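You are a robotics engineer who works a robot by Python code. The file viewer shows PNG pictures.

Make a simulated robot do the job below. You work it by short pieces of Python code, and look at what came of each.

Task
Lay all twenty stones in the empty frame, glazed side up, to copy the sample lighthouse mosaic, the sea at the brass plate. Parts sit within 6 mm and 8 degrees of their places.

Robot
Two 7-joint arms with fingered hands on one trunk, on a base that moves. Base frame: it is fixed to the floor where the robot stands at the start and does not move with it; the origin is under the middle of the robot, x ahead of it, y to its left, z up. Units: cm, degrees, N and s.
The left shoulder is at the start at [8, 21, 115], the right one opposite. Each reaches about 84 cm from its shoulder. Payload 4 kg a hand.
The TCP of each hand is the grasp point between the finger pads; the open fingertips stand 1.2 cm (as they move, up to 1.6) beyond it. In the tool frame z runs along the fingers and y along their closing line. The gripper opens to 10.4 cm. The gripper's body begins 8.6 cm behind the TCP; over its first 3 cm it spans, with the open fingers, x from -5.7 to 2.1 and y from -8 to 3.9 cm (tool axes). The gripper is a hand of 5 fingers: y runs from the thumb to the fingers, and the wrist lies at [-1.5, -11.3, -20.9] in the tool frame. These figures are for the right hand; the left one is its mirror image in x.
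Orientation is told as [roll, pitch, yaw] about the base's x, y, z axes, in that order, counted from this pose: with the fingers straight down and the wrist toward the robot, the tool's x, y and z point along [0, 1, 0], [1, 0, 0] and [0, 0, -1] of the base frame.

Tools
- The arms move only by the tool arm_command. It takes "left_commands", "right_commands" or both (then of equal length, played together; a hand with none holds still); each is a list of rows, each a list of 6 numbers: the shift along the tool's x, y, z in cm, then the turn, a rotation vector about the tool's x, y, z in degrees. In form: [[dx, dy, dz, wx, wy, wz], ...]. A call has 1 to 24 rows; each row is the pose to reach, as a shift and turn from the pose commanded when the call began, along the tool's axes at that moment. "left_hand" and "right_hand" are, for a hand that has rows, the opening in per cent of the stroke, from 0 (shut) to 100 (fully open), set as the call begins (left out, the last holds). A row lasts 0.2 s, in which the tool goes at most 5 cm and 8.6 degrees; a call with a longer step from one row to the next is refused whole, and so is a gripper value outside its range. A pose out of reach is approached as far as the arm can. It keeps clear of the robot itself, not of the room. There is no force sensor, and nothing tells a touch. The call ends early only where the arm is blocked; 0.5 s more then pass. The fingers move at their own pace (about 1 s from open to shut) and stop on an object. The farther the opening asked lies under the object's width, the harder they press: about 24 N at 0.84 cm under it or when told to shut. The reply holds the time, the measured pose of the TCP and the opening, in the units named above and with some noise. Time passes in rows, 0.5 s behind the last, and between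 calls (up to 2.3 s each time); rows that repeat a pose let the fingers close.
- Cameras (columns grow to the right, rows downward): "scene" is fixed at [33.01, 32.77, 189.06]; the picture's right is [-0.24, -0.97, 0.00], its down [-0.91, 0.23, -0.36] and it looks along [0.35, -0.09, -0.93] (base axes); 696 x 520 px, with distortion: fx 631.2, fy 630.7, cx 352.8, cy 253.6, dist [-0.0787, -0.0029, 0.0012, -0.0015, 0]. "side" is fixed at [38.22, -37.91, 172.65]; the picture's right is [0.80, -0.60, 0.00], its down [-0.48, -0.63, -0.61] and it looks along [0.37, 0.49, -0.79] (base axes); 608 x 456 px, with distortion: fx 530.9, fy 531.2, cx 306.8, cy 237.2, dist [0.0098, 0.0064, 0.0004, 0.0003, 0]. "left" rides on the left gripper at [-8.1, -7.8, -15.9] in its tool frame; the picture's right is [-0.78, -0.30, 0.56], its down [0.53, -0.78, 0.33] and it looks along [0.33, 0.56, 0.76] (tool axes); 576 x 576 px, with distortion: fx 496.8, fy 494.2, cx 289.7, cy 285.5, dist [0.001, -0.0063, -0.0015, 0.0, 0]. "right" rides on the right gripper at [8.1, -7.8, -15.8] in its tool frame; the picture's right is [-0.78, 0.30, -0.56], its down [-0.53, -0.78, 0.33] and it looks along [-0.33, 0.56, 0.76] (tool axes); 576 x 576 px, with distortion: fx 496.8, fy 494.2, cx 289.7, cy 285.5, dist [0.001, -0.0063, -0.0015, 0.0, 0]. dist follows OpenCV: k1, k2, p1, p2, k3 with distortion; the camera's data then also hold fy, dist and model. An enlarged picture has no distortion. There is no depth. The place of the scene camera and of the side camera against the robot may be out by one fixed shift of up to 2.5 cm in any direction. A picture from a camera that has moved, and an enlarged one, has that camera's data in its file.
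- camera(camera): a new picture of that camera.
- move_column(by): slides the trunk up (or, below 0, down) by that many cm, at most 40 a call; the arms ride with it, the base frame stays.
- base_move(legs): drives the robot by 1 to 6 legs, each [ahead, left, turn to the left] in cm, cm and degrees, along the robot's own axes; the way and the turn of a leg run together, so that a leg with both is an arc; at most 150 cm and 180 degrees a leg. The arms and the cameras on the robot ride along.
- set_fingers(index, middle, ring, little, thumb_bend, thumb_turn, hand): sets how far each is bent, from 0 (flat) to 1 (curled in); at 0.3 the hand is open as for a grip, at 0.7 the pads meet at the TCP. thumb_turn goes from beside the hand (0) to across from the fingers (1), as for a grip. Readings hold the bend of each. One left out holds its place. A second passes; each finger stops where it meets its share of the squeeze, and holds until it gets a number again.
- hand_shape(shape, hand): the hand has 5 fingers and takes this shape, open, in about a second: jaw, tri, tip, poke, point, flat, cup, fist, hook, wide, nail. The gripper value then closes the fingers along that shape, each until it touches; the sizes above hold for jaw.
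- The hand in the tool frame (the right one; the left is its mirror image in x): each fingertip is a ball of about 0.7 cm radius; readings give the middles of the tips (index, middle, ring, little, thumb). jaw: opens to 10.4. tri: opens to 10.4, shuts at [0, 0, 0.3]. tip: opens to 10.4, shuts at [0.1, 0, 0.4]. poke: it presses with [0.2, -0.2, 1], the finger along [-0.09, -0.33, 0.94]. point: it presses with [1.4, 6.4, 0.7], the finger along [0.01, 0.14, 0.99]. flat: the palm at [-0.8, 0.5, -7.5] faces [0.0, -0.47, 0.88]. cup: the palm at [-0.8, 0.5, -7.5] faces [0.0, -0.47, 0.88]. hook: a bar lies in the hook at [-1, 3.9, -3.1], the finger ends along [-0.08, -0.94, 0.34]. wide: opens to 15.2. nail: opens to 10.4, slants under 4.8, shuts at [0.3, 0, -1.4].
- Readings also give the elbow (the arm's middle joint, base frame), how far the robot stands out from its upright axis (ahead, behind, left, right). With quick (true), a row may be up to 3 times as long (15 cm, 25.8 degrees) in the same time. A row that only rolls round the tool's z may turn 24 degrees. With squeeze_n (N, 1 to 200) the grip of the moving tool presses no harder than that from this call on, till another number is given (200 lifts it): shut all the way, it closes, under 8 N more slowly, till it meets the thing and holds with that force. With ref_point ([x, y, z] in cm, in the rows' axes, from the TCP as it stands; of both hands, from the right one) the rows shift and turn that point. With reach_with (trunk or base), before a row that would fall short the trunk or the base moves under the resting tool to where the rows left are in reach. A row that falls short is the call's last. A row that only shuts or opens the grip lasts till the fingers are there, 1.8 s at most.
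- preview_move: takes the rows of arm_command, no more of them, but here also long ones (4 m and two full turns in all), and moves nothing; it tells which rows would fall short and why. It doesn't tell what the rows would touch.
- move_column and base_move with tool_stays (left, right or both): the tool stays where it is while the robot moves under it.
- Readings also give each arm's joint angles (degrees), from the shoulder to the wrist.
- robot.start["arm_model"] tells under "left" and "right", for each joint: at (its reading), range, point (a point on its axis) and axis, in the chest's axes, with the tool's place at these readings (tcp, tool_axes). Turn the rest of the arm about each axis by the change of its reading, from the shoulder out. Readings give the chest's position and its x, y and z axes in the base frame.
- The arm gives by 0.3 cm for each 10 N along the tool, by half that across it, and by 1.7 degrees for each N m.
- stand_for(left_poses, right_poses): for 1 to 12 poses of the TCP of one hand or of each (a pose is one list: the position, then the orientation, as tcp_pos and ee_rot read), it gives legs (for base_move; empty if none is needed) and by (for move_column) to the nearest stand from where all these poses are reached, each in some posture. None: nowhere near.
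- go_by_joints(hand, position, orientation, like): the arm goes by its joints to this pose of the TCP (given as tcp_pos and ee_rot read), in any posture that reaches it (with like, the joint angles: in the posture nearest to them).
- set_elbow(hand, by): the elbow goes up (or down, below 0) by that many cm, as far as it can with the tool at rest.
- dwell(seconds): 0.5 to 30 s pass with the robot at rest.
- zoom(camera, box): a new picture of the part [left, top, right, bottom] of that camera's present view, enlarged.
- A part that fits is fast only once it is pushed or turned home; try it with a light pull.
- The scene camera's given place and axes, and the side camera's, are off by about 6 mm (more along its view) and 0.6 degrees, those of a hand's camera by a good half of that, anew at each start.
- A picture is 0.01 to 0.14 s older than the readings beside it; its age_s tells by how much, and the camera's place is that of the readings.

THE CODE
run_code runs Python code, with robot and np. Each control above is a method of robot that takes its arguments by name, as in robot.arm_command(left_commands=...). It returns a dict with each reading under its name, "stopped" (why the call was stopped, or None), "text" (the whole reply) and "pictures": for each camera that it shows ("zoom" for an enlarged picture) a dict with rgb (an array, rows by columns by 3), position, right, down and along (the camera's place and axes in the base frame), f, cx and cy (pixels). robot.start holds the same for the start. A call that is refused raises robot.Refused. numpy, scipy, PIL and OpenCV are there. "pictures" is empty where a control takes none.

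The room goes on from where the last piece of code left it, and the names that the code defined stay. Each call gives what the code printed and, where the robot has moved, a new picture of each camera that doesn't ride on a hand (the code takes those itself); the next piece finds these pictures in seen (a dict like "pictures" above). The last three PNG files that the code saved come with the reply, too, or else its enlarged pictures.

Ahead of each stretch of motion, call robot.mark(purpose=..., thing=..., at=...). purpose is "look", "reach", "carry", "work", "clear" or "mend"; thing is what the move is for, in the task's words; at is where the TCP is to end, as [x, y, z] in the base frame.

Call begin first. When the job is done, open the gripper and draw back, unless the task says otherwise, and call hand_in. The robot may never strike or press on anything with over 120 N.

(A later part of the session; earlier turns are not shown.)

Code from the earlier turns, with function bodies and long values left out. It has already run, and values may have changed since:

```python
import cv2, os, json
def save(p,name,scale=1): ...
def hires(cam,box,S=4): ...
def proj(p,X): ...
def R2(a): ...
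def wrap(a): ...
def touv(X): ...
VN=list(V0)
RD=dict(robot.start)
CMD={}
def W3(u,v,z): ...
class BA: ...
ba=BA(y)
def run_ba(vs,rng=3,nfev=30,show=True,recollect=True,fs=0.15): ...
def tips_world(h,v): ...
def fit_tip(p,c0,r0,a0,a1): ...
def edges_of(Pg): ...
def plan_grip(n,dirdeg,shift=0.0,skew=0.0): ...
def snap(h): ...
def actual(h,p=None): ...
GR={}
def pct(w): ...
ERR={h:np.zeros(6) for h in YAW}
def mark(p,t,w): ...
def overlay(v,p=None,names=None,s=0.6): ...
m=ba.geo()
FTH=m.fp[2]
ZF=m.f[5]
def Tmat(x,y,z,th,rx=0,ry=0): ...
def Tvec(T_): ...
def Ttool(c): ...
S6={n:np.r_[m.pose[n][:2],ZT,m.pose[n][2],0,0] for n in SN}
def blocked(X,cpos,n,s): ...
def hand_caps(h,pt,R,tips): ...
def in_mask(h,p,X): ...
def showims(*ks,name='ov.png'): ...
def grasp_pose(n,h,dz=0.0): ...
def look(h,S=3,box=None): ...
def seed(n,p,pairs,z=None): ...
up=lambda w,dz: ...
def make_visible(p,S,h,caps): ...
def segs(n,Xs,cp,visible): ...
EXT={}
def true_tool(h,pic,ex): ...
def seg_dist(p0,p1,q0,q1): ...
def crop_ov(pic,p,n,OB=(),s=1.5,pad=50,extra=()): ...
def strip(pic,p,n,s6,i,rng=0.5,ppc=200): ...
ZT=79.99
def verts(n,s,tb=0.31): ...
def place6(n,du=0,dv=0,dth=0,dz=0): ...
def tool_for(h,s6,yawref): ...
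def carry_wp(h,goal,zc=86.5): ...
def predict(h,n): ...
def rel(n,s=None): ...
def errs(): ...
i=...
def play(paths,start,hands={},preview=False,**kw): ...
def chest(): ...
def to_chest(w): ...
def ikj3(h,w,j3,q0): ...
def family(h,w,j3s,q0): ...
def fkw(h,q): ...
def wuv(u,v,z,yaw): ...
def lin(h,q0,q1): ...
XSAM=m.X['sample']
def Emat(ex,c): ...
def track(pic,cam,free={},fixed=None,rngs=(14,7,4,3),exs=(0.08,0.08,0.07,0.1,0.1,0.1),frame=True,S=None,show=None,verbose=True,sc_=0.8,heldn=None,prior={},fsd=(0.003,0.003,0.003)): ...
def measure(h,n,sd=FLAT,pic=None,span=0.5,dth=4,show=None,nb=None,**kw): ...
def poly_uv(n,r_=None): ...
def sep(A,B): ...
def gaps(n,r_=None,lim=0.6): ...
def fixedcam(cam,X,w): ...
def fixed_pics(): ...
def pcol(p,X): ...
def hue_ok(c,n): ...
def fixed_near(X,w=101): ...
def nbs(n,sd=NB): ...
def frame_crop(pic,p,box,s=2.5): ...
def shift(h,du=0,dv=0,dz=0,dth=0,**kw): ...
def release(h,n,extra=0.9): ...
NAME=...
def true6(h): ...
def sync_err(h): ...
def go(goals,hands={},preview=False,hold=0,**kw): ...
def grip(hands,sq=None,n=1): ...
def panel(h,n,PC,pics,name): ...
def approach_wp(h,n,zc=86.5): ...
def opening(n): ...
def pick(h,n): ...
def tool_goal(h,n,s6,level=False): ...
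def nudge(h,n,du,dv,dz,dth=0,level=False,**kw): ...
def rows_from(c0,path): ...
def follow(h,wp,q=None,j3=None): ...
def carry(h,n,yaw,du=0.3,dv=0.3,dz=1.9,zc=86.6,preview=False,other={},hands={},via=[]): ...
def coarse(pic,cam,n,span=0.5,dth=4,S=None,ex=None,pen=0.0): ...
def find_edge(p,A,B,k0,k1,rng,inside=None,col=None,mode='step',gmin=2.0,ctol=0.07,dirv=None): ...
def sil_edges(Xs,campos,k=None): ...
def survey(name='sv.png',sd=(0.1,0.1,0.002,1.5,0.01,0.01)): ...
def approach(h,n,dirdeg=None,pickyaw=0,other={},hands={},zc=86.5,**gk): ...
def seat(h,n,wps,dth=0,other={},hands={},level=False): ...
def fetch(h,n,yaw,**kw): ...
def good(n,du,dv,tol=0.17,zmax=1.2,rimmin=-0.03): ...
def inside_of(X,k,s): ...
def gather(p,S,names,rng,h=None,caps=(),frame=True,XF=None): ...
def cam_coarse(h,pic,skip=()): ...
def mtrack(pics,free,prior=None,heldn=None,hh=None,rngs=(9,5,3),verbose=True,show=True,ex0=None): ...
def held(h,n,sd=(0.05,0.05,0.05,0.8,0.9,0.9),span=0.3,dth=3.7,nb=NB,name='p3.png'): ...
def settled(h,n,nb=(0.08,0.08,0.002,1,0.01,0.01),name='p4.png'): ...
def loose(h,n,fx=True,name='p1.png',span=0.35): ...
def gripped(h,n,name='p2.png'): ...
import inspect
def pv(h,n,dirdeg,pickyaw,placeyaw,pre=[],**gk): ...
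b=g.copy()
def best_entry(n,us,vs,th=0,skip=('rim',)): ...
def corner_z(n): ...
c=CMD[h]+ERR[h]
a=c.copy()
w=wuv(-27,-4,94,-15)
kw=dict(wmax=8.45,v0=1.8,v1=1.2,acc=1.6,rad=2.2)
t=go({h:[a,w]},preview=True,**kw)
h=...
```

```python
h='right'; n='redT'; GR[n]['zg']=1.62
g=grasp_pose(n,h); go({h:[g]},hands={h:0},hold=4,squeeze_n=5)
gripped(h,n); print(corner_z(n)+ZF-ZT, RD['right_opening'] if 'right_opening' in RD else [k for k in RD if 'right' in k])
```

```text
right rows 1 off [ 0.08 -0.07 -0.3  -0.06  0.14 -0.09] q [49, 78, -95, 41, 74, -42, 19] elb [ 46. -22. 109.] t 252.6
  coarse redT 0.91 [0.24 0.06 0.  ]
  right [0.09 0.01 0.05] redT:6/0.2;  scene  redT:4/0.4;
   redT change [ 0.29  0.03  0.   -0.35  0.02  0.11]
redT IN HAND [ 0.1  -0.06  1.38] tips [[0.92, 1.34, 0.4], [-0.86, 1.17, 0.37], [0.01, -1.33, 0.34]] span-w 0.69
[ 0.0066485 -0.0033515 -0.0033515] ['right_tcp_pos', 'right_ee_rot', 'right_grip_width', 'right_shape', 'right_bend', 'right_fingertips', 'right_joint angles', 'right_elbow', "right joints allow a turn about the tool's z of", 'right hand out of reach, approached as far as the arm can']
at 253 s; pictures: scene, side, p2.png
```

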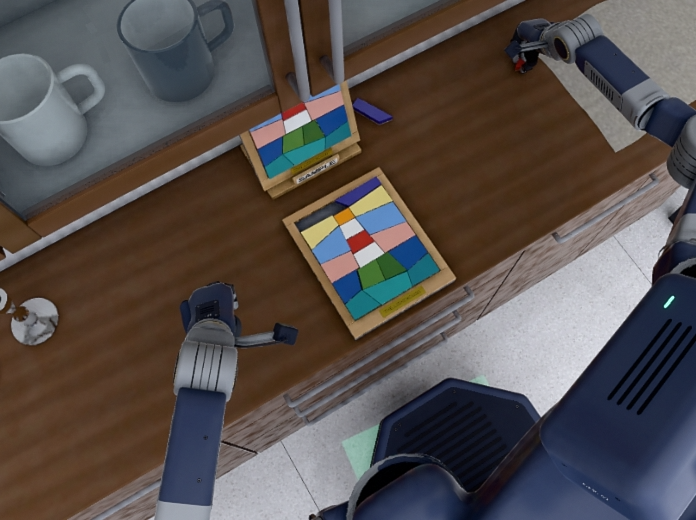

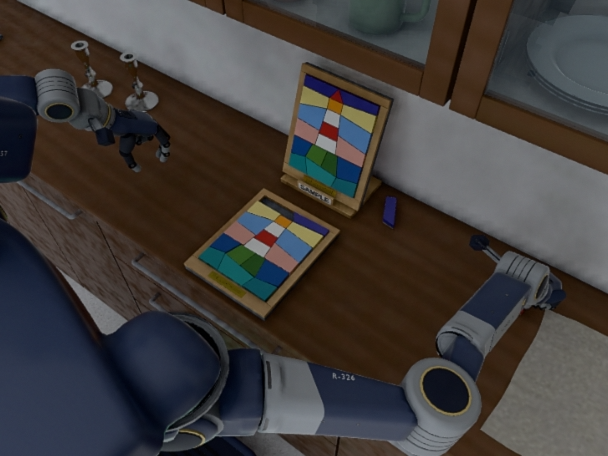

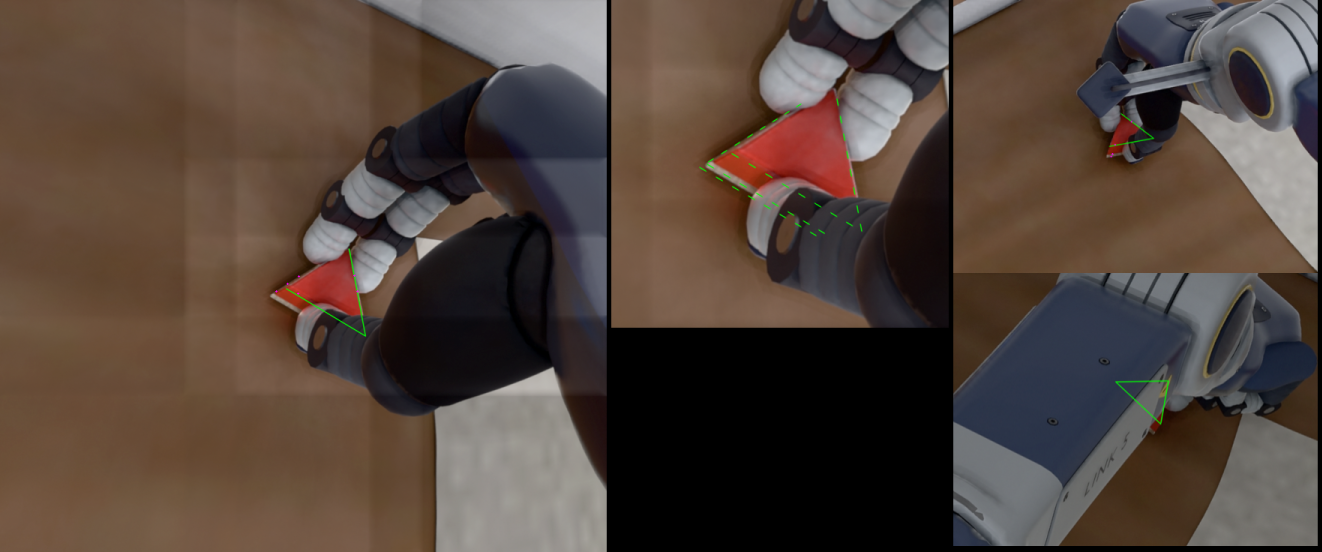

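```python
print(true6('right')[2]-ZT, actual('right')[2]-ZT, RD['right_grip_width'])
z=robot.zoom(camera='right',box=[230,190,390,350])['pictures']['zoom']
pics=fixed_near(S6['redT'][:3],w=50)
ims=[cv2.resize(z['rgb'],(640,640),interpolation=cv2.INTER_CUBIC)]+[cv2.resize(p['rgb'],(int(640*p['rgb'].shape[1]/p['rgb'].shape[0]),640),interpolation=cv2.INTER_CUBIC) for p in pics.values()]
save(np.hstack(ims),'z.png')
```

```text
1.375951629944268 1.3235589554241614 1.24
at 253 s; pictures: none, as the robot has not moved
```

View z.png

```text
The path z.png is not an absolute path, it should start with `/`. Maybe you meant /z.png?
```

```python
from PIL import Image
import os
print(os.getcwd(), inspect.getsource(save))
Image.fromarray(np.hstack(ims)).save('z2.png')
```

```text
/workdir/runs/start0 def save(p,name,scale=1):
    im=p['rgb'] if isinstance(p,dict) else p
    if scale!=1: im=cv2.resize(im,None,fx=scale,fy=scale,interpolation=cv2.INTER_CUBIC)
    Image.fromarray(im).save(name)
at 253 s; pictures: none, as the robot has not moved
```

View /workdir/runs/start0/z2.png

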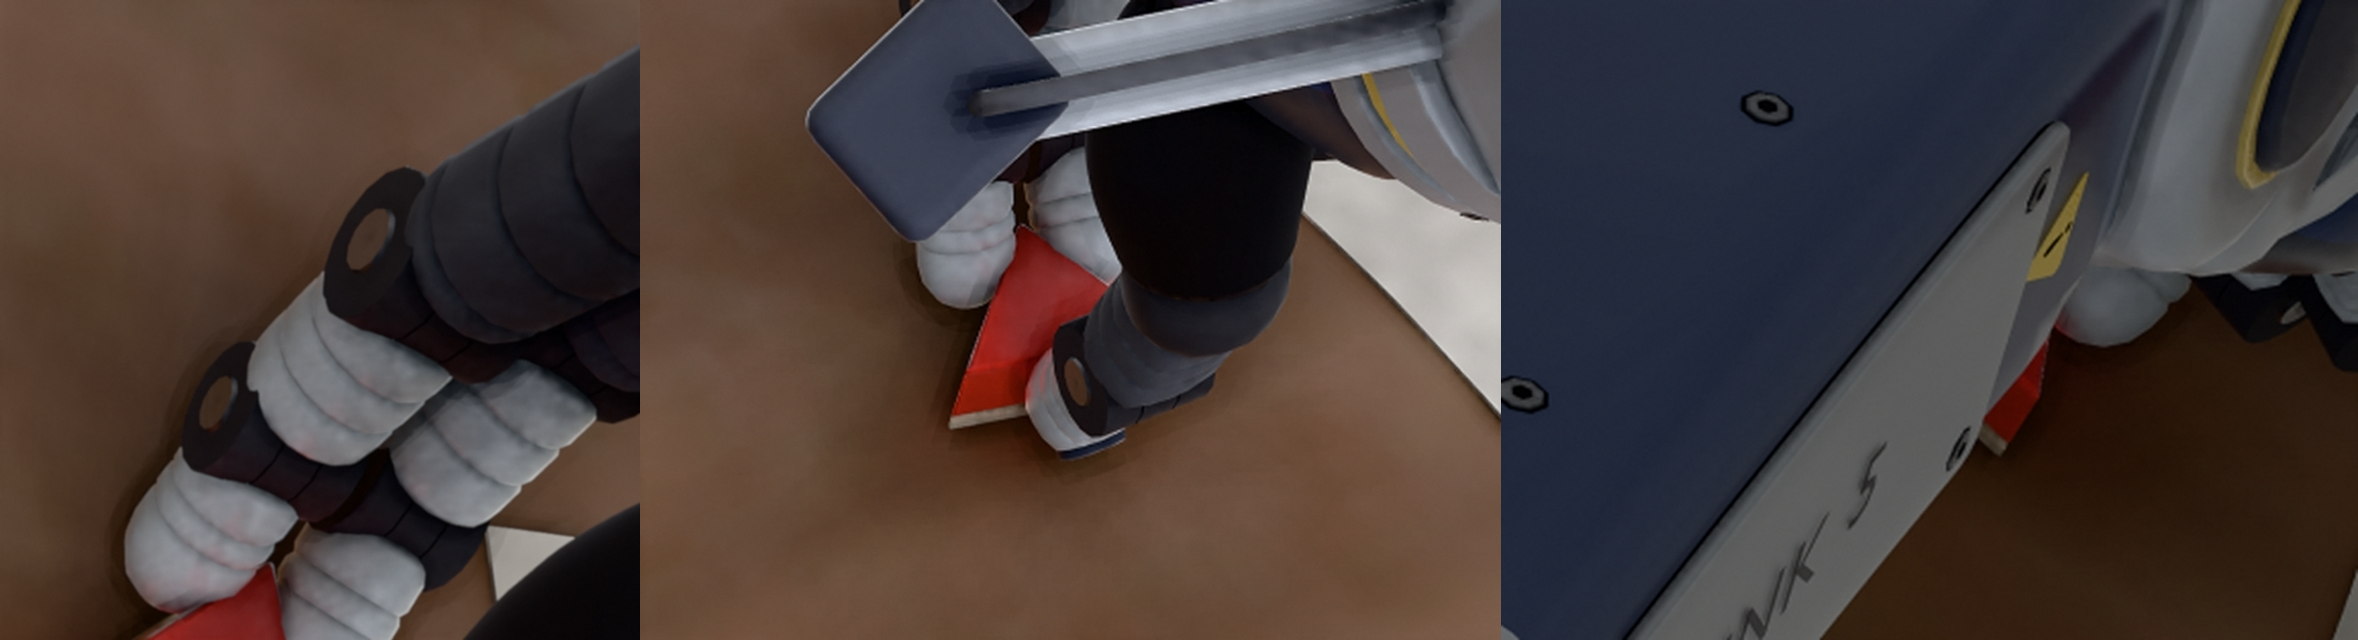

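```python
t=carry('right','redT',0,du=-0.2,dv=-0.05,preview=True); print(t)
if 'every row' in t[1]: carry('right','redT',0,du=-0.2,dv=-0.05)
print(corner_z('redT'))
```

```text
(15, 'every row is in reach')
right rows 15 off [-0.09 -0.02  0.22 -0.4  -0.38  0.33] q [10, 82, -100, 77, 47, -68, 80] elb [ 29. -11. 111.] t 256.8
  coarse redT 0.93 [0.03 0.   0.  ]
  right [-0.03  0.06 -0.05] skyR:9/0.1 skyL:11/0.1 yelR:5/0.3 yelL:27/0.6 frame:19/0.3 pnkL:5/0.2 redT:6/0.2 whiS:11/0.4 redQ:8/0.3 oran:13/1.0;  scene  ;  side  ;
redT REL [-0.25 -0.11  2.09 -0.38  0.51  0.08] slip [ 0.04  0.04  0.03 -0.05 -0.22  0.18] gaps {'purR': 0.28, 'yelL': 0.06, 'oran': 0.25, 'yelR': 0.32, 'rimT': 0.27} tcp over floor 3.43
[2.1  2.07 2.09]
at 257 s; pictures: scene, side, p3.png
```

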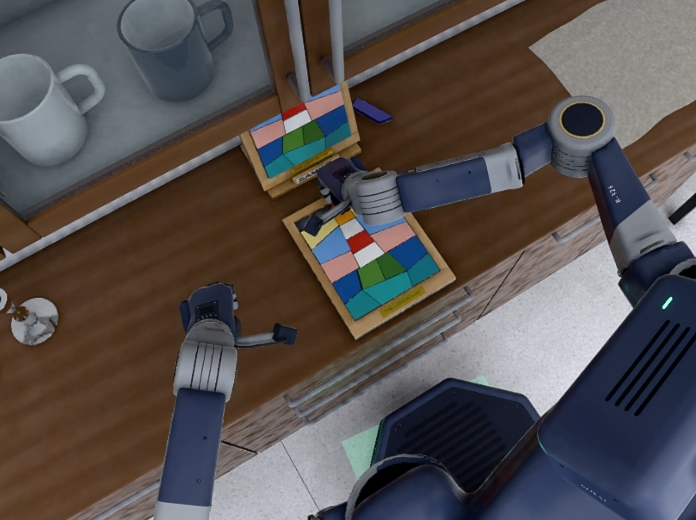

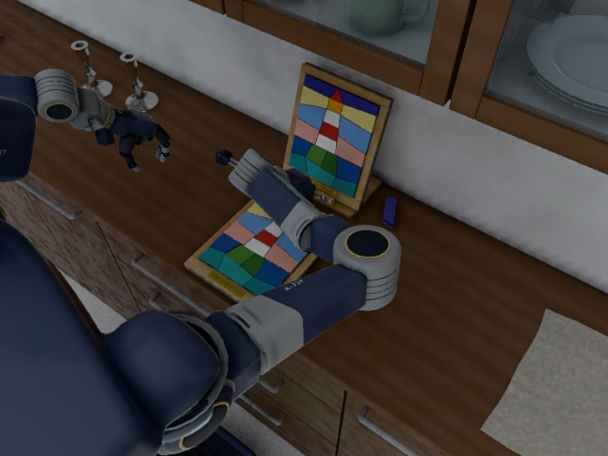

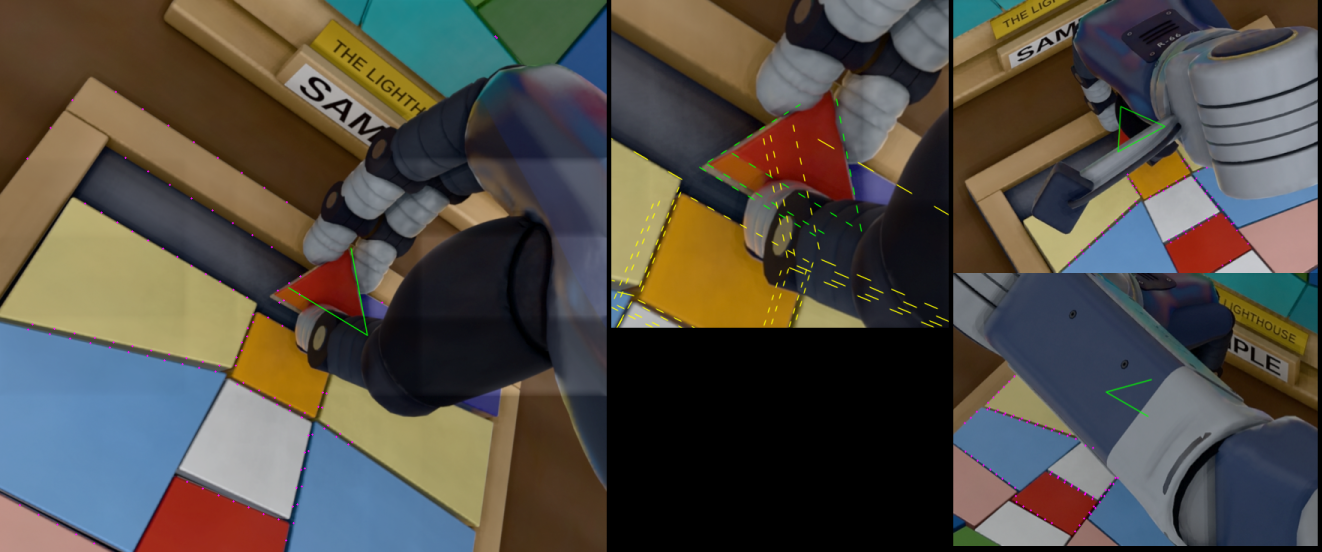

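```python
vs=np.arange(-0.25,0.16,0.05); print('     ',' '.join('%5.2f'%x for x in vs)); best_entry('redT',np.arange(-0.35,0.15,0.05),vs,skip=('zzz',))
p0=robot.camera(camera='right')['pictures']['right']; print(proj(p0,verts('redT',S6['redT'])).round(0))
```

```text
-0.25 -0.20 -0.15 -0.10 -0.05 -0.00  0.05  0.10  0.15
-0.35 -0.09 -0.04  0.01  0.06  0.11  0.16  0.11  0.06  0.01
-0.30 -0.09 -0.04  0.01  0.06  0.11  0.16  0.11  0.06  0.01
-0.25 -0.05 -0.04  0.01  0.06  0.11  0.16  0.11  0.06  0.01
-0.20  0.00  0.00  0.01  0.06  0.11  0.16  0.11  0.06  0.01
-0.15  0.05  0.05  0.05  0.06  0.11  0.14  0.11  0.06  0.01
-0.10  0.10  0.10  0.10  0.10  0.11  0.10  0.07  0.04  0.01
-0.05  0.12  0.14  0.14  0.11  0.08  0.06  0.03  0.00 -0.03
-0.00  0.09  0.12  0.10  0.07  0.04  0.01 -0.01 -0.04 -0.07
 0.05  0.08  0.08  0.05  0.03  0.00 -0.03 -0.05 -0.08 -0.11
 0.10  0.07  0.04  0.01 -0.01 -0.04 -0.07 -0.10 -0.12 -0.15
[[239. 373.]
 [305. 413.]
 [292. 340.]
 [226. 378.]
 [291. 416.]
 [279. 345.]
 [222. 380.]
 [286. 417.]
 [275. 347.]]
at 257 s; pictures: none, as the robot has not moved
```

```python
def bigview(h,n,S=6,box=(192,288,336,432),name='big.png'):
    p=hires(h,list(box),S); c=ba.cam(dict(cam=h,p=p,tag='_',stand=0),ba.d,ba.sh,ba.st,{'_':EXT[h]})
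    im=(255*(p['rgb']/255.)**0.7).astype(np.uint8); ov=im.copy(); q=proj(c,verts(n,S6[n]))
    for a in q: cv2.circle(ov,tuple((a*16).round().astype(int).tolist()),40,(0,255,0),-1,cv2.LINE_AA,4)
    print(im.shape,q.round(1).tolist()); save(ov,name); return p,c
pB,cB=bigview('right','redT')
```

```text
(864, 864, 3) [[340.8, 445.2], [724.3, 676.6], [644.7, 253.7], [266.8, 477.2], [640.3, 698.7], [566.7, 289.5], [244.5, 486.9], [615.0, 705.3], [543.1, 300.4]]
at 257 s; pictures: big.png
```

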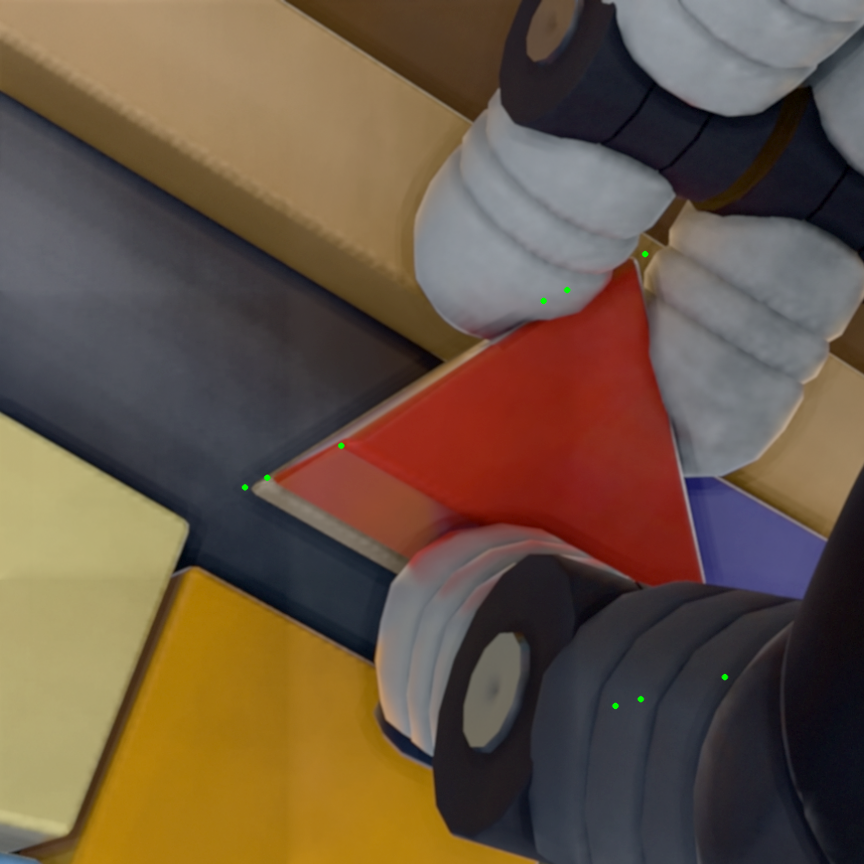

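```python
seat('right','redT',[(-0.07,-0.16,2.68)])
print(corner_z('redT')); pB,cB=bigview('right','redT')
```

```text
right rows 3 off [-0.11  0.08 -0.08  0.11  0.01 -0.11] q [10, 81, -100, 77, 46, -67, 80] elb [ 29. -12. 111.] t 257.8
  coarse redT 0.88 [-0.06  0.12  0.  ]
  right [ 0.11 -0.09  0.11] skyR:9/0.1 skyL:11/0.1 yelR:3/0.0 yelL:27/0.5 frame:19/0.3 pnkL:5/0.8 redT:7/0.6 whiS:15/1.0 redQ:8/1.1 oran:11/0.5;  scene  ;  side  ;
redT REL [-0.12 -0.15  1.33 -0.25  0.92  0.01] slip [-0.04  0.06 -0.01 -0.4  -0.04  0.71] gaps {'purR': 0.2, 'yelL': 0.08, 'oran': 0.21, 'yelR': 0.2, 'rimT': 0.31} tcp over floor 2.71
[1.35 1.3  1.34]
(864, 864, 3) [[331.6, 437.7], [712.0, 672.8], [636.8, 249.5], [256.9, 469.0], [627.6, 694.0], [558.3, 284.5], [234.5, 478.4], [602.2, 700.4], [534.6, 295.1]]
at 258 s; pictures: scene, side, p3.png, big.png
```

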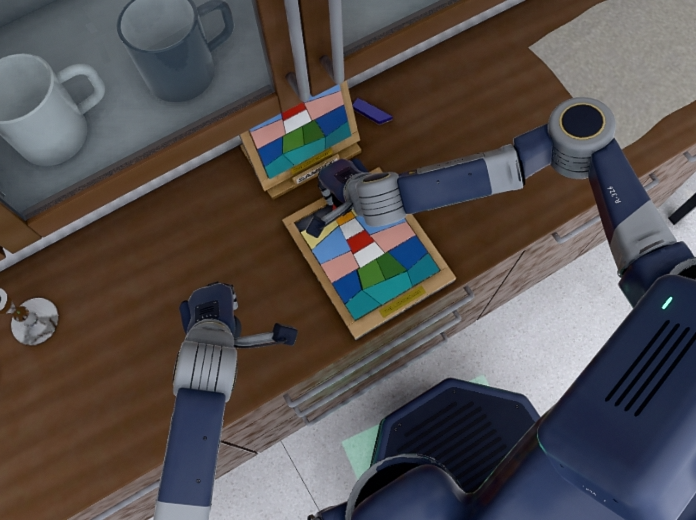

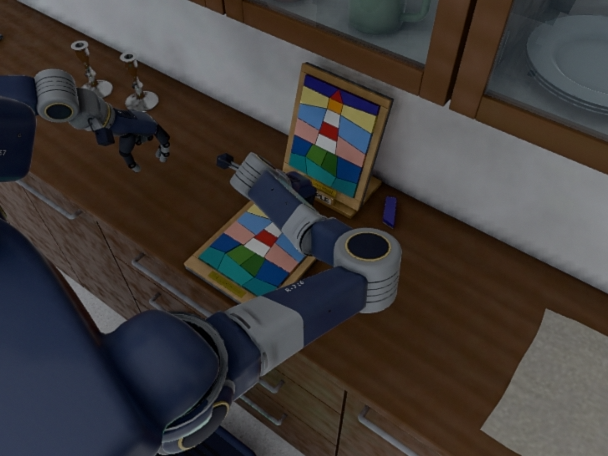

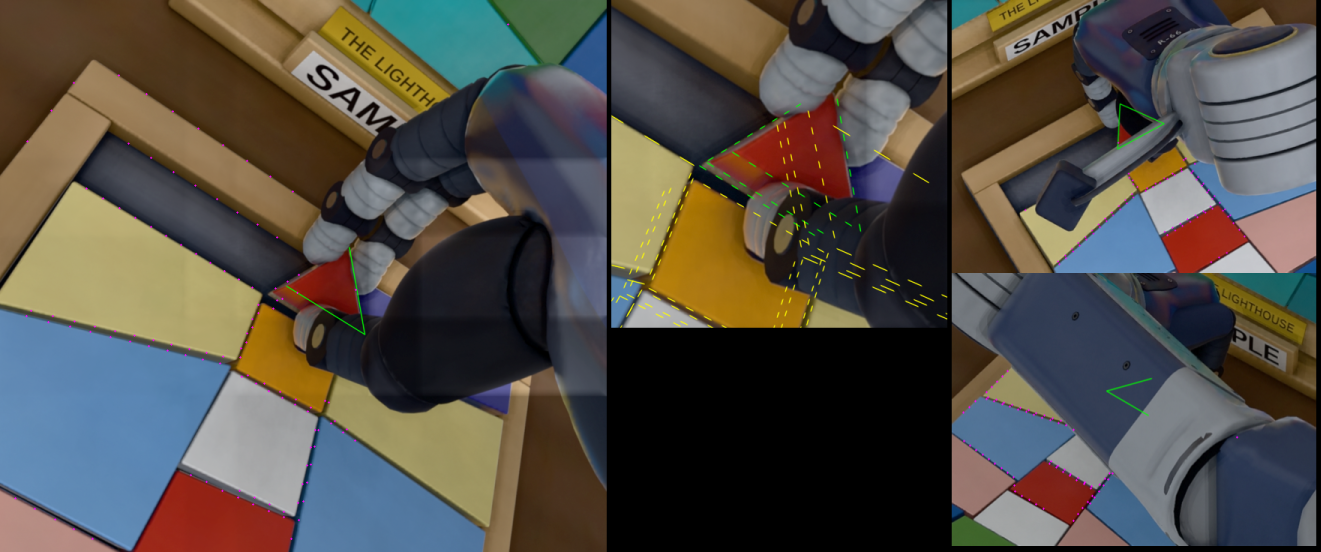

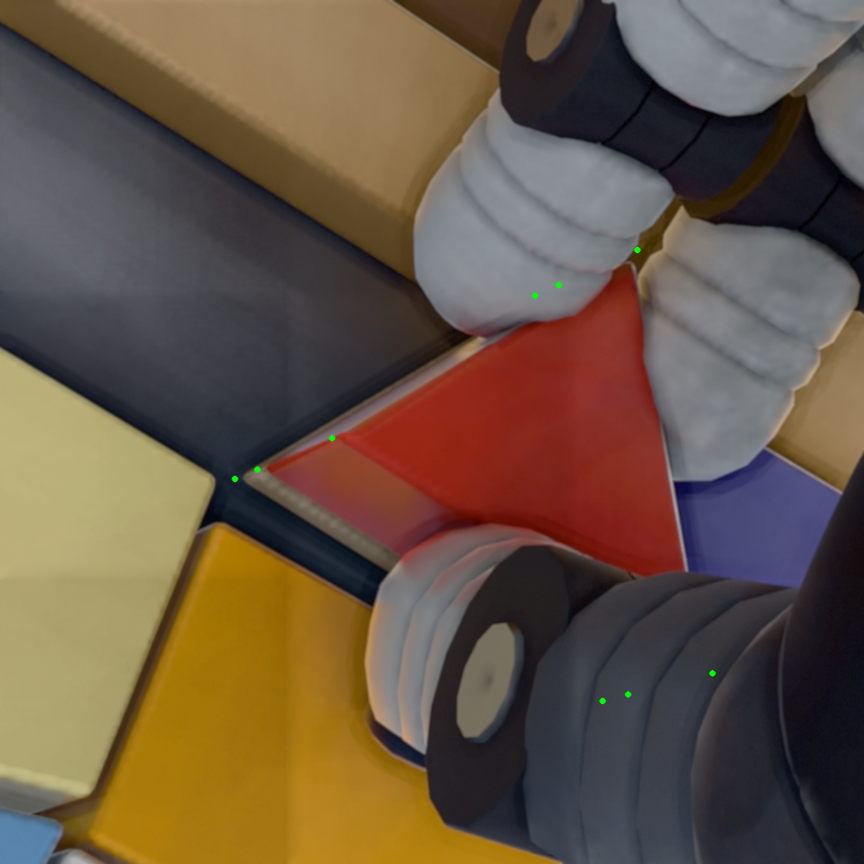

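```python
release('right','redT',extra=0.7); pB,cB=bigview('right','redT')
```

```text
coarse redT 0.97 [0.21 0.   3.6 ]
  right [ 0.1  -0.09  0.1 ] skyR:6/0.1 skyL:11/0.2 purR:7/0.2 yelL:27/0.4 frame:19/0.3 pnkL:5/0.9 redT:13/1.2 whiS:15/1.4 sample:3/2.9 redQ:8/1.3 oran:10/0.8;  scene  ;  side  ;
   redT change [ 0.2  -0.02  0.    2.69 -0.    0.  ]
redT SETTLED [-0.04  0.04  0.    2.44 -0.    0.  ] gaps {'purR': 0.08, 'yelL': 0.2, 'oran': 0.38, 'yelR': 0.44, 'rimT': 0.13}
(864, 864, 3) [[255.8, 471.2], [629.5, 671.4], [543.7, 273.1], [189.6, 501.1], [554.0, 693.0], [473.6, 307.0], [169.6, 510.1], [531.1, 699.5], [452.3, 317.3]]
at 259 s; pictures: scene, side, p4.png, big.png
```

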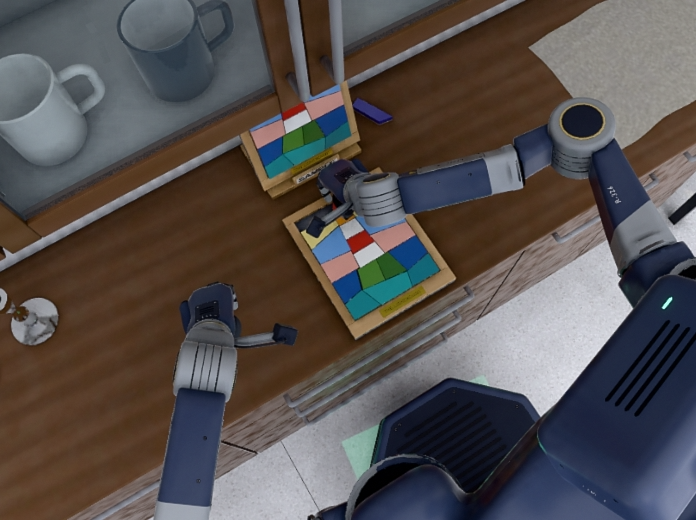

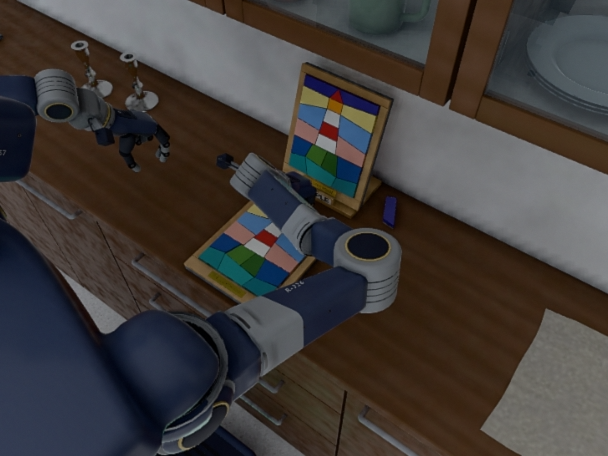

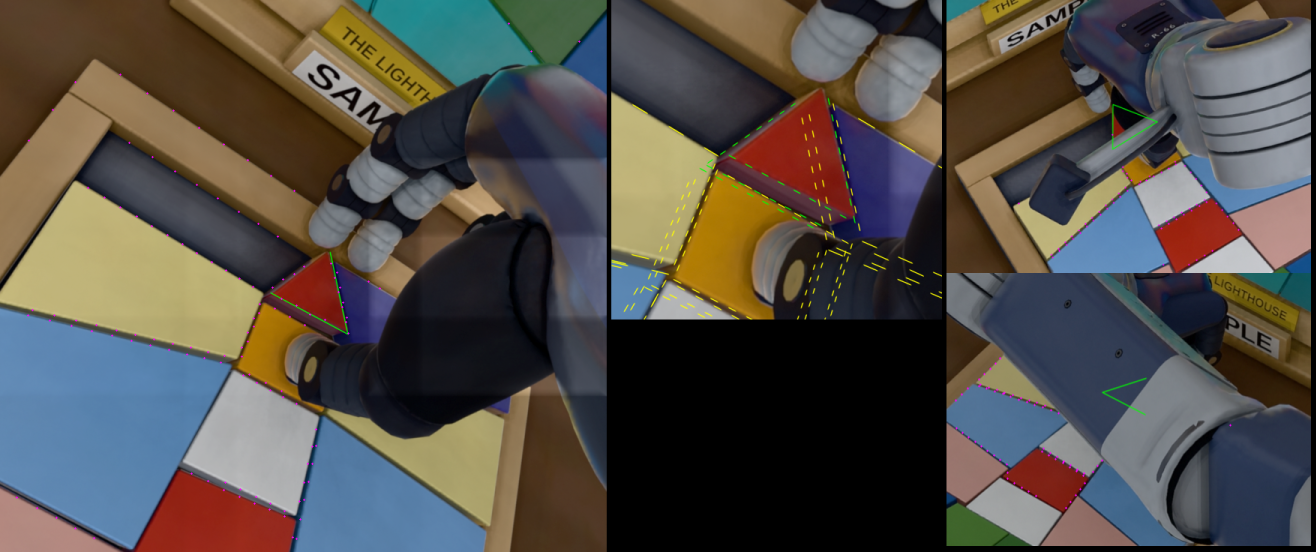

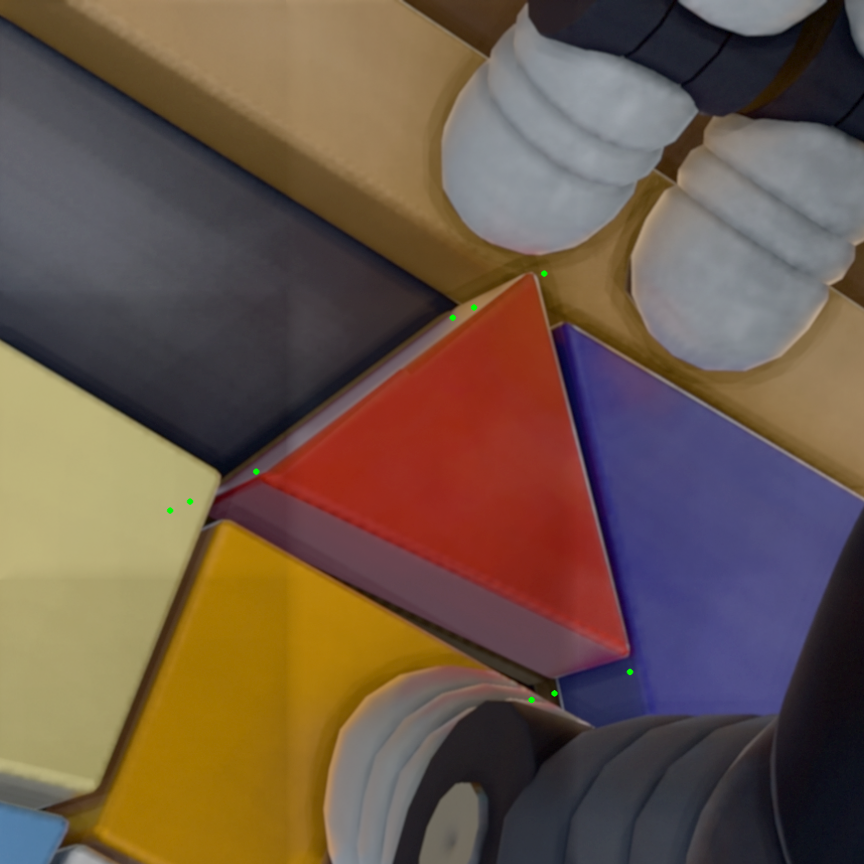

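```python
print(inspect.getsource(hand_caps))
for nm,x in zip(VN,touv(XSAM)): 
    if nm[0] in 'fFoO' or True: pass
Q=touv(XSAM); print(Q.min(0),Q.max(0)); 
i=np.argsort(-Q[:,0])[:10]; print([(VN[k],Q[k].round(1).tolist()) for k in i])
n='purL'; print(touv([S6[n][:3]]),wrap(S6[n][3]-FTH)); print(touv(verts(n,S6[n]))[:4].round(1))
a=fixedcam('scene',W3(13,25,90),200)[0]; b=fixedcam('side',W3(13,25,90),200)[0]
save(a,'a.png'); save(b,'b.png'); pa,pb=a,b
```

```text
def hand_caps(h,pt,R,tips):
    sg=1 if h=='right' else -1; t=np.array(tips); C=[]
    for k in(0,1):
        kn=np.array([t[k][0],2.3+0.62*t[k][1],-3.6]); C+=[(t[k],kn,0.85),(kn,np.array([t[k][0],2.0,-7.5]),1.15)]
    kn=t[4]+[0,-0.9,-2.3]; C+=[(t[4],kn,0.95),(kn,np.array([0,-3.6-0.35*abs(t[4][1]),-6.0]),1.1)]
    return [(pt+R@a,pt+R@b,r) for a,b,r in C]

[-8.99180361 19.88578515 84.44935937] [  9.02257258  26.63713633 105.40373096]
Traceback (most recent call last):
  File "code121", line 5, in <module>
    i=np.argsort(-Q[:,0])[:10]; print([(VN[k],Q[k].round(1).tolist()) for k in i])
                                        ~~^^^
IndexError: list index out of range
at 259 s; pictures: none, as the robot has not moved
```

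```python
n='purL'; print(touv([S6[n][:3]]),wrap(S6[n][3]-FTH)); print(touv(verts(n,S6[n]))[:4].round(1))
pa=fixedcam('scene',W3(13,25,86),200)[0]; pb=fixedcam('side',W3(13,25,92),220)[0]
print(pa['rgb'].shape,pb['rgb'].shape)
save(pa,'a.png'); save(pb,'b.png')
```

```text
[[16.14406289 24.68204478 79.99      ]] -64.0130268805233
[[13.4 27.6 81.3]
 [16.2 21.5 81.3]
 [19.2 21.1 81.3]
 [15.5 28.6 81.3]]
(517, 696, 3) (454, 608, 3)
at 259 s; pictures: a.png, b.png
```

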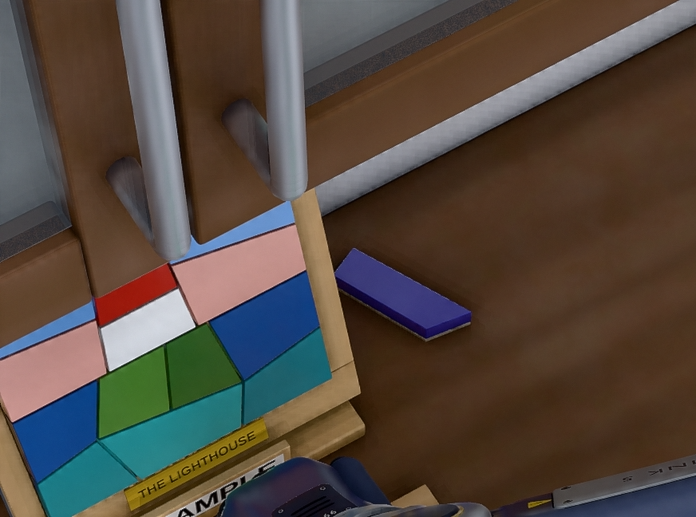

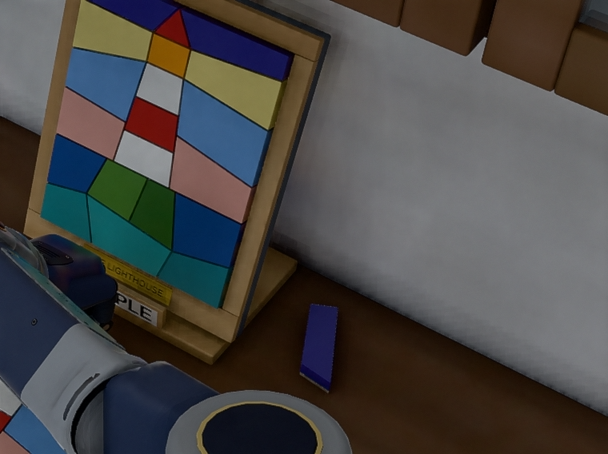

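```python
def camc(p,c): return ba.cam(dict(cam=c,p=p,tag='_',stand=0),ba.d,ba.sh,ba.st,{})
def onz(p,px,z):
    d=np.array(p['along'])+np.array(p['right'])*(px[0]-p['cx'])/p['f']+np.array(p['down'])*(px[1]-p['cy'])/p['f']; o=np.array(p['position']); return touv([o+d*(z-o[2])/d[2]])[0].round(2)
ca,cb=camc(pa,'scene'),camc(pb,'side')
print('wall',onz(ca,(325,216),ZT),onz(ca,(695,27),ZT),onz(cb,(300,261),ZT),onz(cb,(606,418),ZT))
print('stand base',onz(cb,(297,267),ZT),onz(cb,(213,364),ZT),onz(ca,(366,434),ZT))
# left hand camera housing, as a mirror of the right one
pl=snap('left'); o=np.array(pl['position']); al=np.array(pl['along']); cen=o-1.3*al
ims=[]
for c in('scene','side'):
    p=fixedcam(c,cen,101)[0]; q=camc(p,c); im=p['rgb'].copy(); u=proj(q,np.array([cen,o])); d=(cen-np.array(q['position']))@np.array(q['along'])
    cv2.circle(im,tuple(u[0].round().astype(int).tolist()),int(2.4*q['f']/d),(0,255,0),1,cv2.LINE_AA); cv2.circle(im,tuple(u[1].round().astype(int).tolist()),3,(255,0,0),-1)
    ims.append(cv2.resize(im,(600,450)))
save(np.hstack(ims),'cam.png')
```

```text
wall [15.69 32.15 79.99] [42.7  32.02 79.99] [ 9.73 32.49 79.99] [38.33 31.98 79.99]
stand base [ 9.89 31.72 79.99] [10.   18.25 79.99] [10.01 18.03 79.99]
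at 259 s; pictures: cam.png
```

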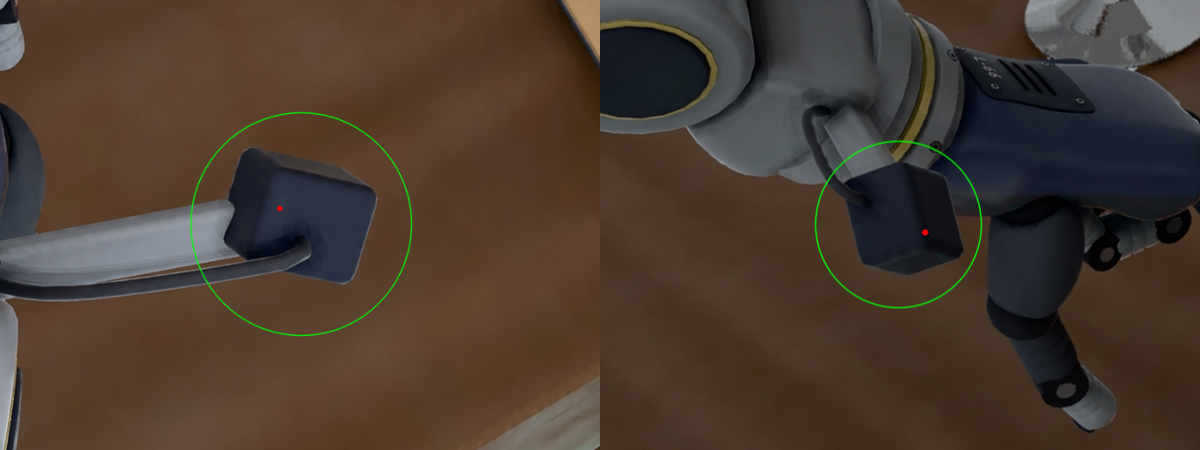

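```python
def simrake(path,opn,mu,c=2.1,r=0.7,st0=None,steps=500):
    P0=m.poly['purL']; T0,N0,L0=edges_of(P0)
    st=np.array(st0 if st0 is not None else [*touv([S6['purL'][:3]])[0][:2],wrap(S6['purL'][3]-FTH)],float); st[2]=np.radians(st[2])
    path=np.array(path,float); ts=np.linspace(0,len(path)-1,steps); W=np.array([np.interp(ts,np.arange(len(path)),path[:,k]) for k in range(3)]).T
    def tips(w):
        R=R2(w[2]); return w[:2]+np.array([[-0.88,opn/2+0.75],[0.88,opn/2+0.75],[0,-opn/2-0.85]])@R.T
    ft=np.zeros(3); prev=tips(W[0]); umin=99; gap0=None
    for w in W:
        tp=tips(w); dtp=tp-prev; prev=tp; dst=np.zeros(3)
        for it in range(3):
            R=R2(np.degrees(st[2])); F=np.zeros(3); gs=[]
            for k in range(3):
                q=(tp[k]-st[:2])@R; s=np.clip(((q-P0)*T0).sum(1),0,L0); C=P0+T0*s[:,None]; d=np.linalg.norm(q-C,axis=1); e=d.argmin(); gs.append(d[e]-r)
                if d[e]>=r: ft[k]=0; continue
                nn=R@((q-C[e])/d[e]); tt=np.array([-nn[1],nn[0]]); rc=R@C[e]; fn=r-d[e]
                ft[k]+=((dtp[k] if it==0 else 0)-(dst[:2]+dst[2]*np.array([-rc[1],rc[0]])))@tt; ft[k]=np.clip(ft[k],-mu*fn,mu*fn)
                f=-nn*fn+tt*ft[k]; F+=np.r_[f,(rc[0]*f[1]-rc[1]*f[0])/c**2]
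            if gap0 is None: gap0=np.round(gs,2)
            dst=0.2*F; st+=dst
        umin=min(umin,(P0@R.T+st[:2])[:,0].min())
    q=(W[-1][:2]-st[:2])@R
    return dict(pos=st[:2].round(1).tolist(),ang=round(np.degrees(st[2])),umin=round(umin,1),gap0=gap0.tolist(),tcp_in_stone=q.round(1).tolist(),gap1=np.round(gs,1).tolist())
def clear(w,opn,z=ZT+1.65):
    R=R2(w[2]); hc=np.array(w[:2])+R@[-8.5,-8.5]; d=(19.89+0.322*(z+16.8-84.45)-hc[1])*0.952-2.0
    kn=np.array(w[:2])+R@[-0.88,2.3+0.62*(opn/2+0.75)]; return round(d,1),round(32.05-kn[1]-1.15,1)
def start_for(su,psi,opn,g=0.5):
    s=touv([S6['purL'][:3]])[0][:2]; a=wrap(S6['purL'][3]-FTH); idx=s+R2(a)@[su,1.16+0.72+g]
    return np.r_[idx-R2(psi)@[-0.88,opn/2+0.75],psi]
for psi in(-28,):
  for su in(-2.8,-2.0):
    w0=start_for(su,psi,7.5); print('psi',psi,'su',su,w0.round(1),'clear cam,wall',clear(w0,7.5))
    for d in([-1,-4.5],[0,-4.5],[0,-6],[1,-6]):
        for mu in(0.6,1.0,1.5):
            print('  ',d,mu,simrake([w0,w0+[*d,0]],7.5,mu,steps=300))
```

```text
psi -28 su -2.8 [ 15.7  23.9 -28. ] clear cam,wall (np.float64(1.9), np.float64(2.1))
   [-1, -4.5] 0.6 {'pos': [15.0, 22.1], 'ang': -51, 'umin': np.float64(11.7), 'gap0': [0.52, 1.55, 2.46], 'tcp_in_stone': [1.9, -1.9], 'gap1': [-0.0, 0.7, 4.2]}
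   [-1, -4.5] 1.0 {'pos': [15.5, 21.5], 'ang': -51, 'umin': np.float64(12.2), 'gap0': [0.52, 1.55, 2.46], 'tcp_in_stone': [1.2, -1.9], 'gap1': [-0.0, 0.7, 4.1]}
   [-1, -4.5] 1.5 {'pos': [16.0, 20.8], 'ang': -52, 'umin': np.float64(12.7), 'gap0': [0.52, 1.55, 2.46], 'tcp_in_stone': [0.4, -1.9], 'gap1': [-0.0, 0.7, 4.1]}
   [0, -4.5] 0.6 {'pos': [15.2, 23.2], 'ang': -66, 'umin': np.float64(12.6), 'gap0': [0.52, 1.55, 2.46], 'tcp_in_stone': [3.7, -1.2], 'gap1': [-0.0, 1.1, 4.3]}
   [0, -4.5] 1.0 {'pos': [15.5, 22.7], 'ang': -68, 'umin': np.float64(12.9), 'gap0': [0.52, 1.55, 2.46], 'tcp_in_stone': [3.2, -1.0], 'gap1': [-0.0, 1.1, 3.9]}
   [0, -4.5] 1.5 {'pos': [15.7, 22.1], 'ang': -70, 'umin': np.float64(13.3), 'gap0': [0.52, 1.55, 2.46], 'tcp_in_stone': [2.6, -0.9], 'gap1': [-0.0, 1.2, 3.4]}
   [0, -6] 0.6 {'pos': [14.9, 22.9], 'ang': -73, 'umin': np.float64(12.6), 'gap0': [0.52, 1.55, 2.46], 'tcp_in_stone': [5.0, -0.7], 'gap1': [-0.0, 1.2, 5.2]}
   [0, -6] 1.0 {'pos': [15.1, 22.2], 'ang': -75, 'umin': np.float64(12.9), 'gap0': [0.52, 1.55, 2.46], 'tcp_in_stone': [4.3, -0.6], 'gap1': [-0.0, 1.3, 4.6]}
   [0, -6] 1.5 {'pos': [15.4, 21.3], 'ang': -76, 'umin': np.float64(13.3), 'gap0': [0.52, 1.55, 2.46], 'tcp_in_stone': [3.4, -0.5], 'gap1': [-0.0, 1.3, 3.8]}
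   [1, -6] 0.6 {'pos': [15.6, 23.9], 'ang': -73, 'umin': np.float64(13.2), 'gap0': [0.52, 1.55, 2.46], 'tcp_in_stone': [6.1, -0.7], 'gap1': [-0.0, 1.2, 6.2]}
   [1, -6] 1.0 {'pos': [15.7, 23.7], 'ang': -75, 'umin': np.float64(13.4), 'gap0': [0.52, 1.55, 2.46], 'tcp_in_stone': [5.9, -0.6], 'gap1': [-0.0, 1.3, 6.0]}
   [1, -6] 1.5 {'pos': [15.8, 23.5], 'ang': -76, 'umin': np.float64(13.4), 'gap0': [0.52, 1.55, 2.46], 'tcp_in_stone': [5.7, -0.5], 'gap1': [-0.0, 1.3, 5.7]}
psi -28 su -2.0 [ 16.1  23.1 -28. ] clear cam,wall (np.float64(2.5), np.float64(2.9))
   [-1, -4.5] 0.6 {'pos': [14.7, 22.4], 'ang': -68, 'umin': np.float64(12.2), 'gap0': [0.52, 1.55, 2.65], 'tcp_in_stone': [3.6, -1.0], 'gap1': [-0.0, 1.1, 4.2]}
   [-1, -4.5] 1.0 {'pos': [15.0, 21.6], 'ang': -67, 'umin': np.float64(12.5), 'gap0': [0.52, 1.55, 2.65], 'tcp_in_stone': [2.7, -1.1], 'gap1': [-0.0, 1.1, 3.6]}
   [-1, -4.5] 1.5 {'pos': [15.4, 20.6], 'ang': -67, 'umin': np.float64(12.8), 'gap0': [0.52, 1.55, 2.65], 'tcp_in_stone': [1.7, -1.1], 'gap1': [-0.0, 1.1, 3.1]}
   [0, -4.5] 0.6 {'pos': [15.3, 23.6], 'ang': -74, 'umin': np.float64(13.1), 'gap0': [0.52, 1.55, 2.65], 'tcp_in_stone': [5.0, -0.6], 'gap1': [-0.0, 1.3, 5.2]}
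   [0, -4.5] 1.0 {'pos': [15.5, 23.2], 'ang': -76, 'umin': np.float64(13.3), 'gap0': [0.52, 1.55, 2.65], 'tcp_in_stone': [4.6, -0.5], 'gap1': [-0.0, 1.3, 4.8]}
   [0, -4.5] 1.5 {'pos': [15.6, 22.7], 'ang': -79, 'umin': np.float64(13.4), 'gap0': [0.52, 1.55, 2.65], 'tcp_in_stone': [4.1, -0.3], 'gap1': [-0.0, 1.4, 4.3]}
   [0, -6] 0.6 {'pos': [15.2, 23.4], 'ang': -79, 'umin': np.float64(13.1), 'gap0': [0.52, 1.55, 2.65], 'tcp_in_stone': [6.4, -0.3], 'gap1': [-0.0, 1.4, 6.2]}
   [0, -6] 1.0 {'pos': [15.3, 23.0], 'ang': -82, 'umin': np.float64(13.3), 'gap0': [0.52, 1.55, 2.65], 'tcp_in_stone': [5.9, -0.1], 'gap1': [-0.0, 1.4, 5.7]}
   [0, -6] 1.5 {'pos': [15.4, 22.4], 'ang': -84, 'umin': np.float64(13.4), 'gap0': [0.52, 1.55, 2.65], 'tcp_in_stone': [5.3, 0.1], 'gap1': [-0.0, 1.5, 5.2]}
   [1, -6] 0.6 {'pos': [15.7, 24.2], 'ang': -75, 'umin': np.float64(13.4), 'gap0': [0.52, 1.55, 2.65], 'tcp_in_stone': [7.1, -0.6], 'gap1': [-0.0, 1.3, 7.0]}
   [1, -6] 1.0 {'pos': [15.8, 24.0], 'ang': -76, 'umin': np.float64(13.4), 'gap0': [0.52, 1.55, 2.65], 'tcp_in_stone': [7.0, -0.5], 'gap1': [-0.0, 1.3, 6.8]}
   [1, -6] 1.5 {'pos': [15.9, 23.9], 'ang': -77, 'umin': np.float64(13.4), 'gap0': [0.52, 1.55, 2.65], 'tcp_in_stone': [6.8, -0.4], 'gap1': [-0.0, 1.3, 6.7]}
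at 259 s; pictures: none, as the robot has not moved
```

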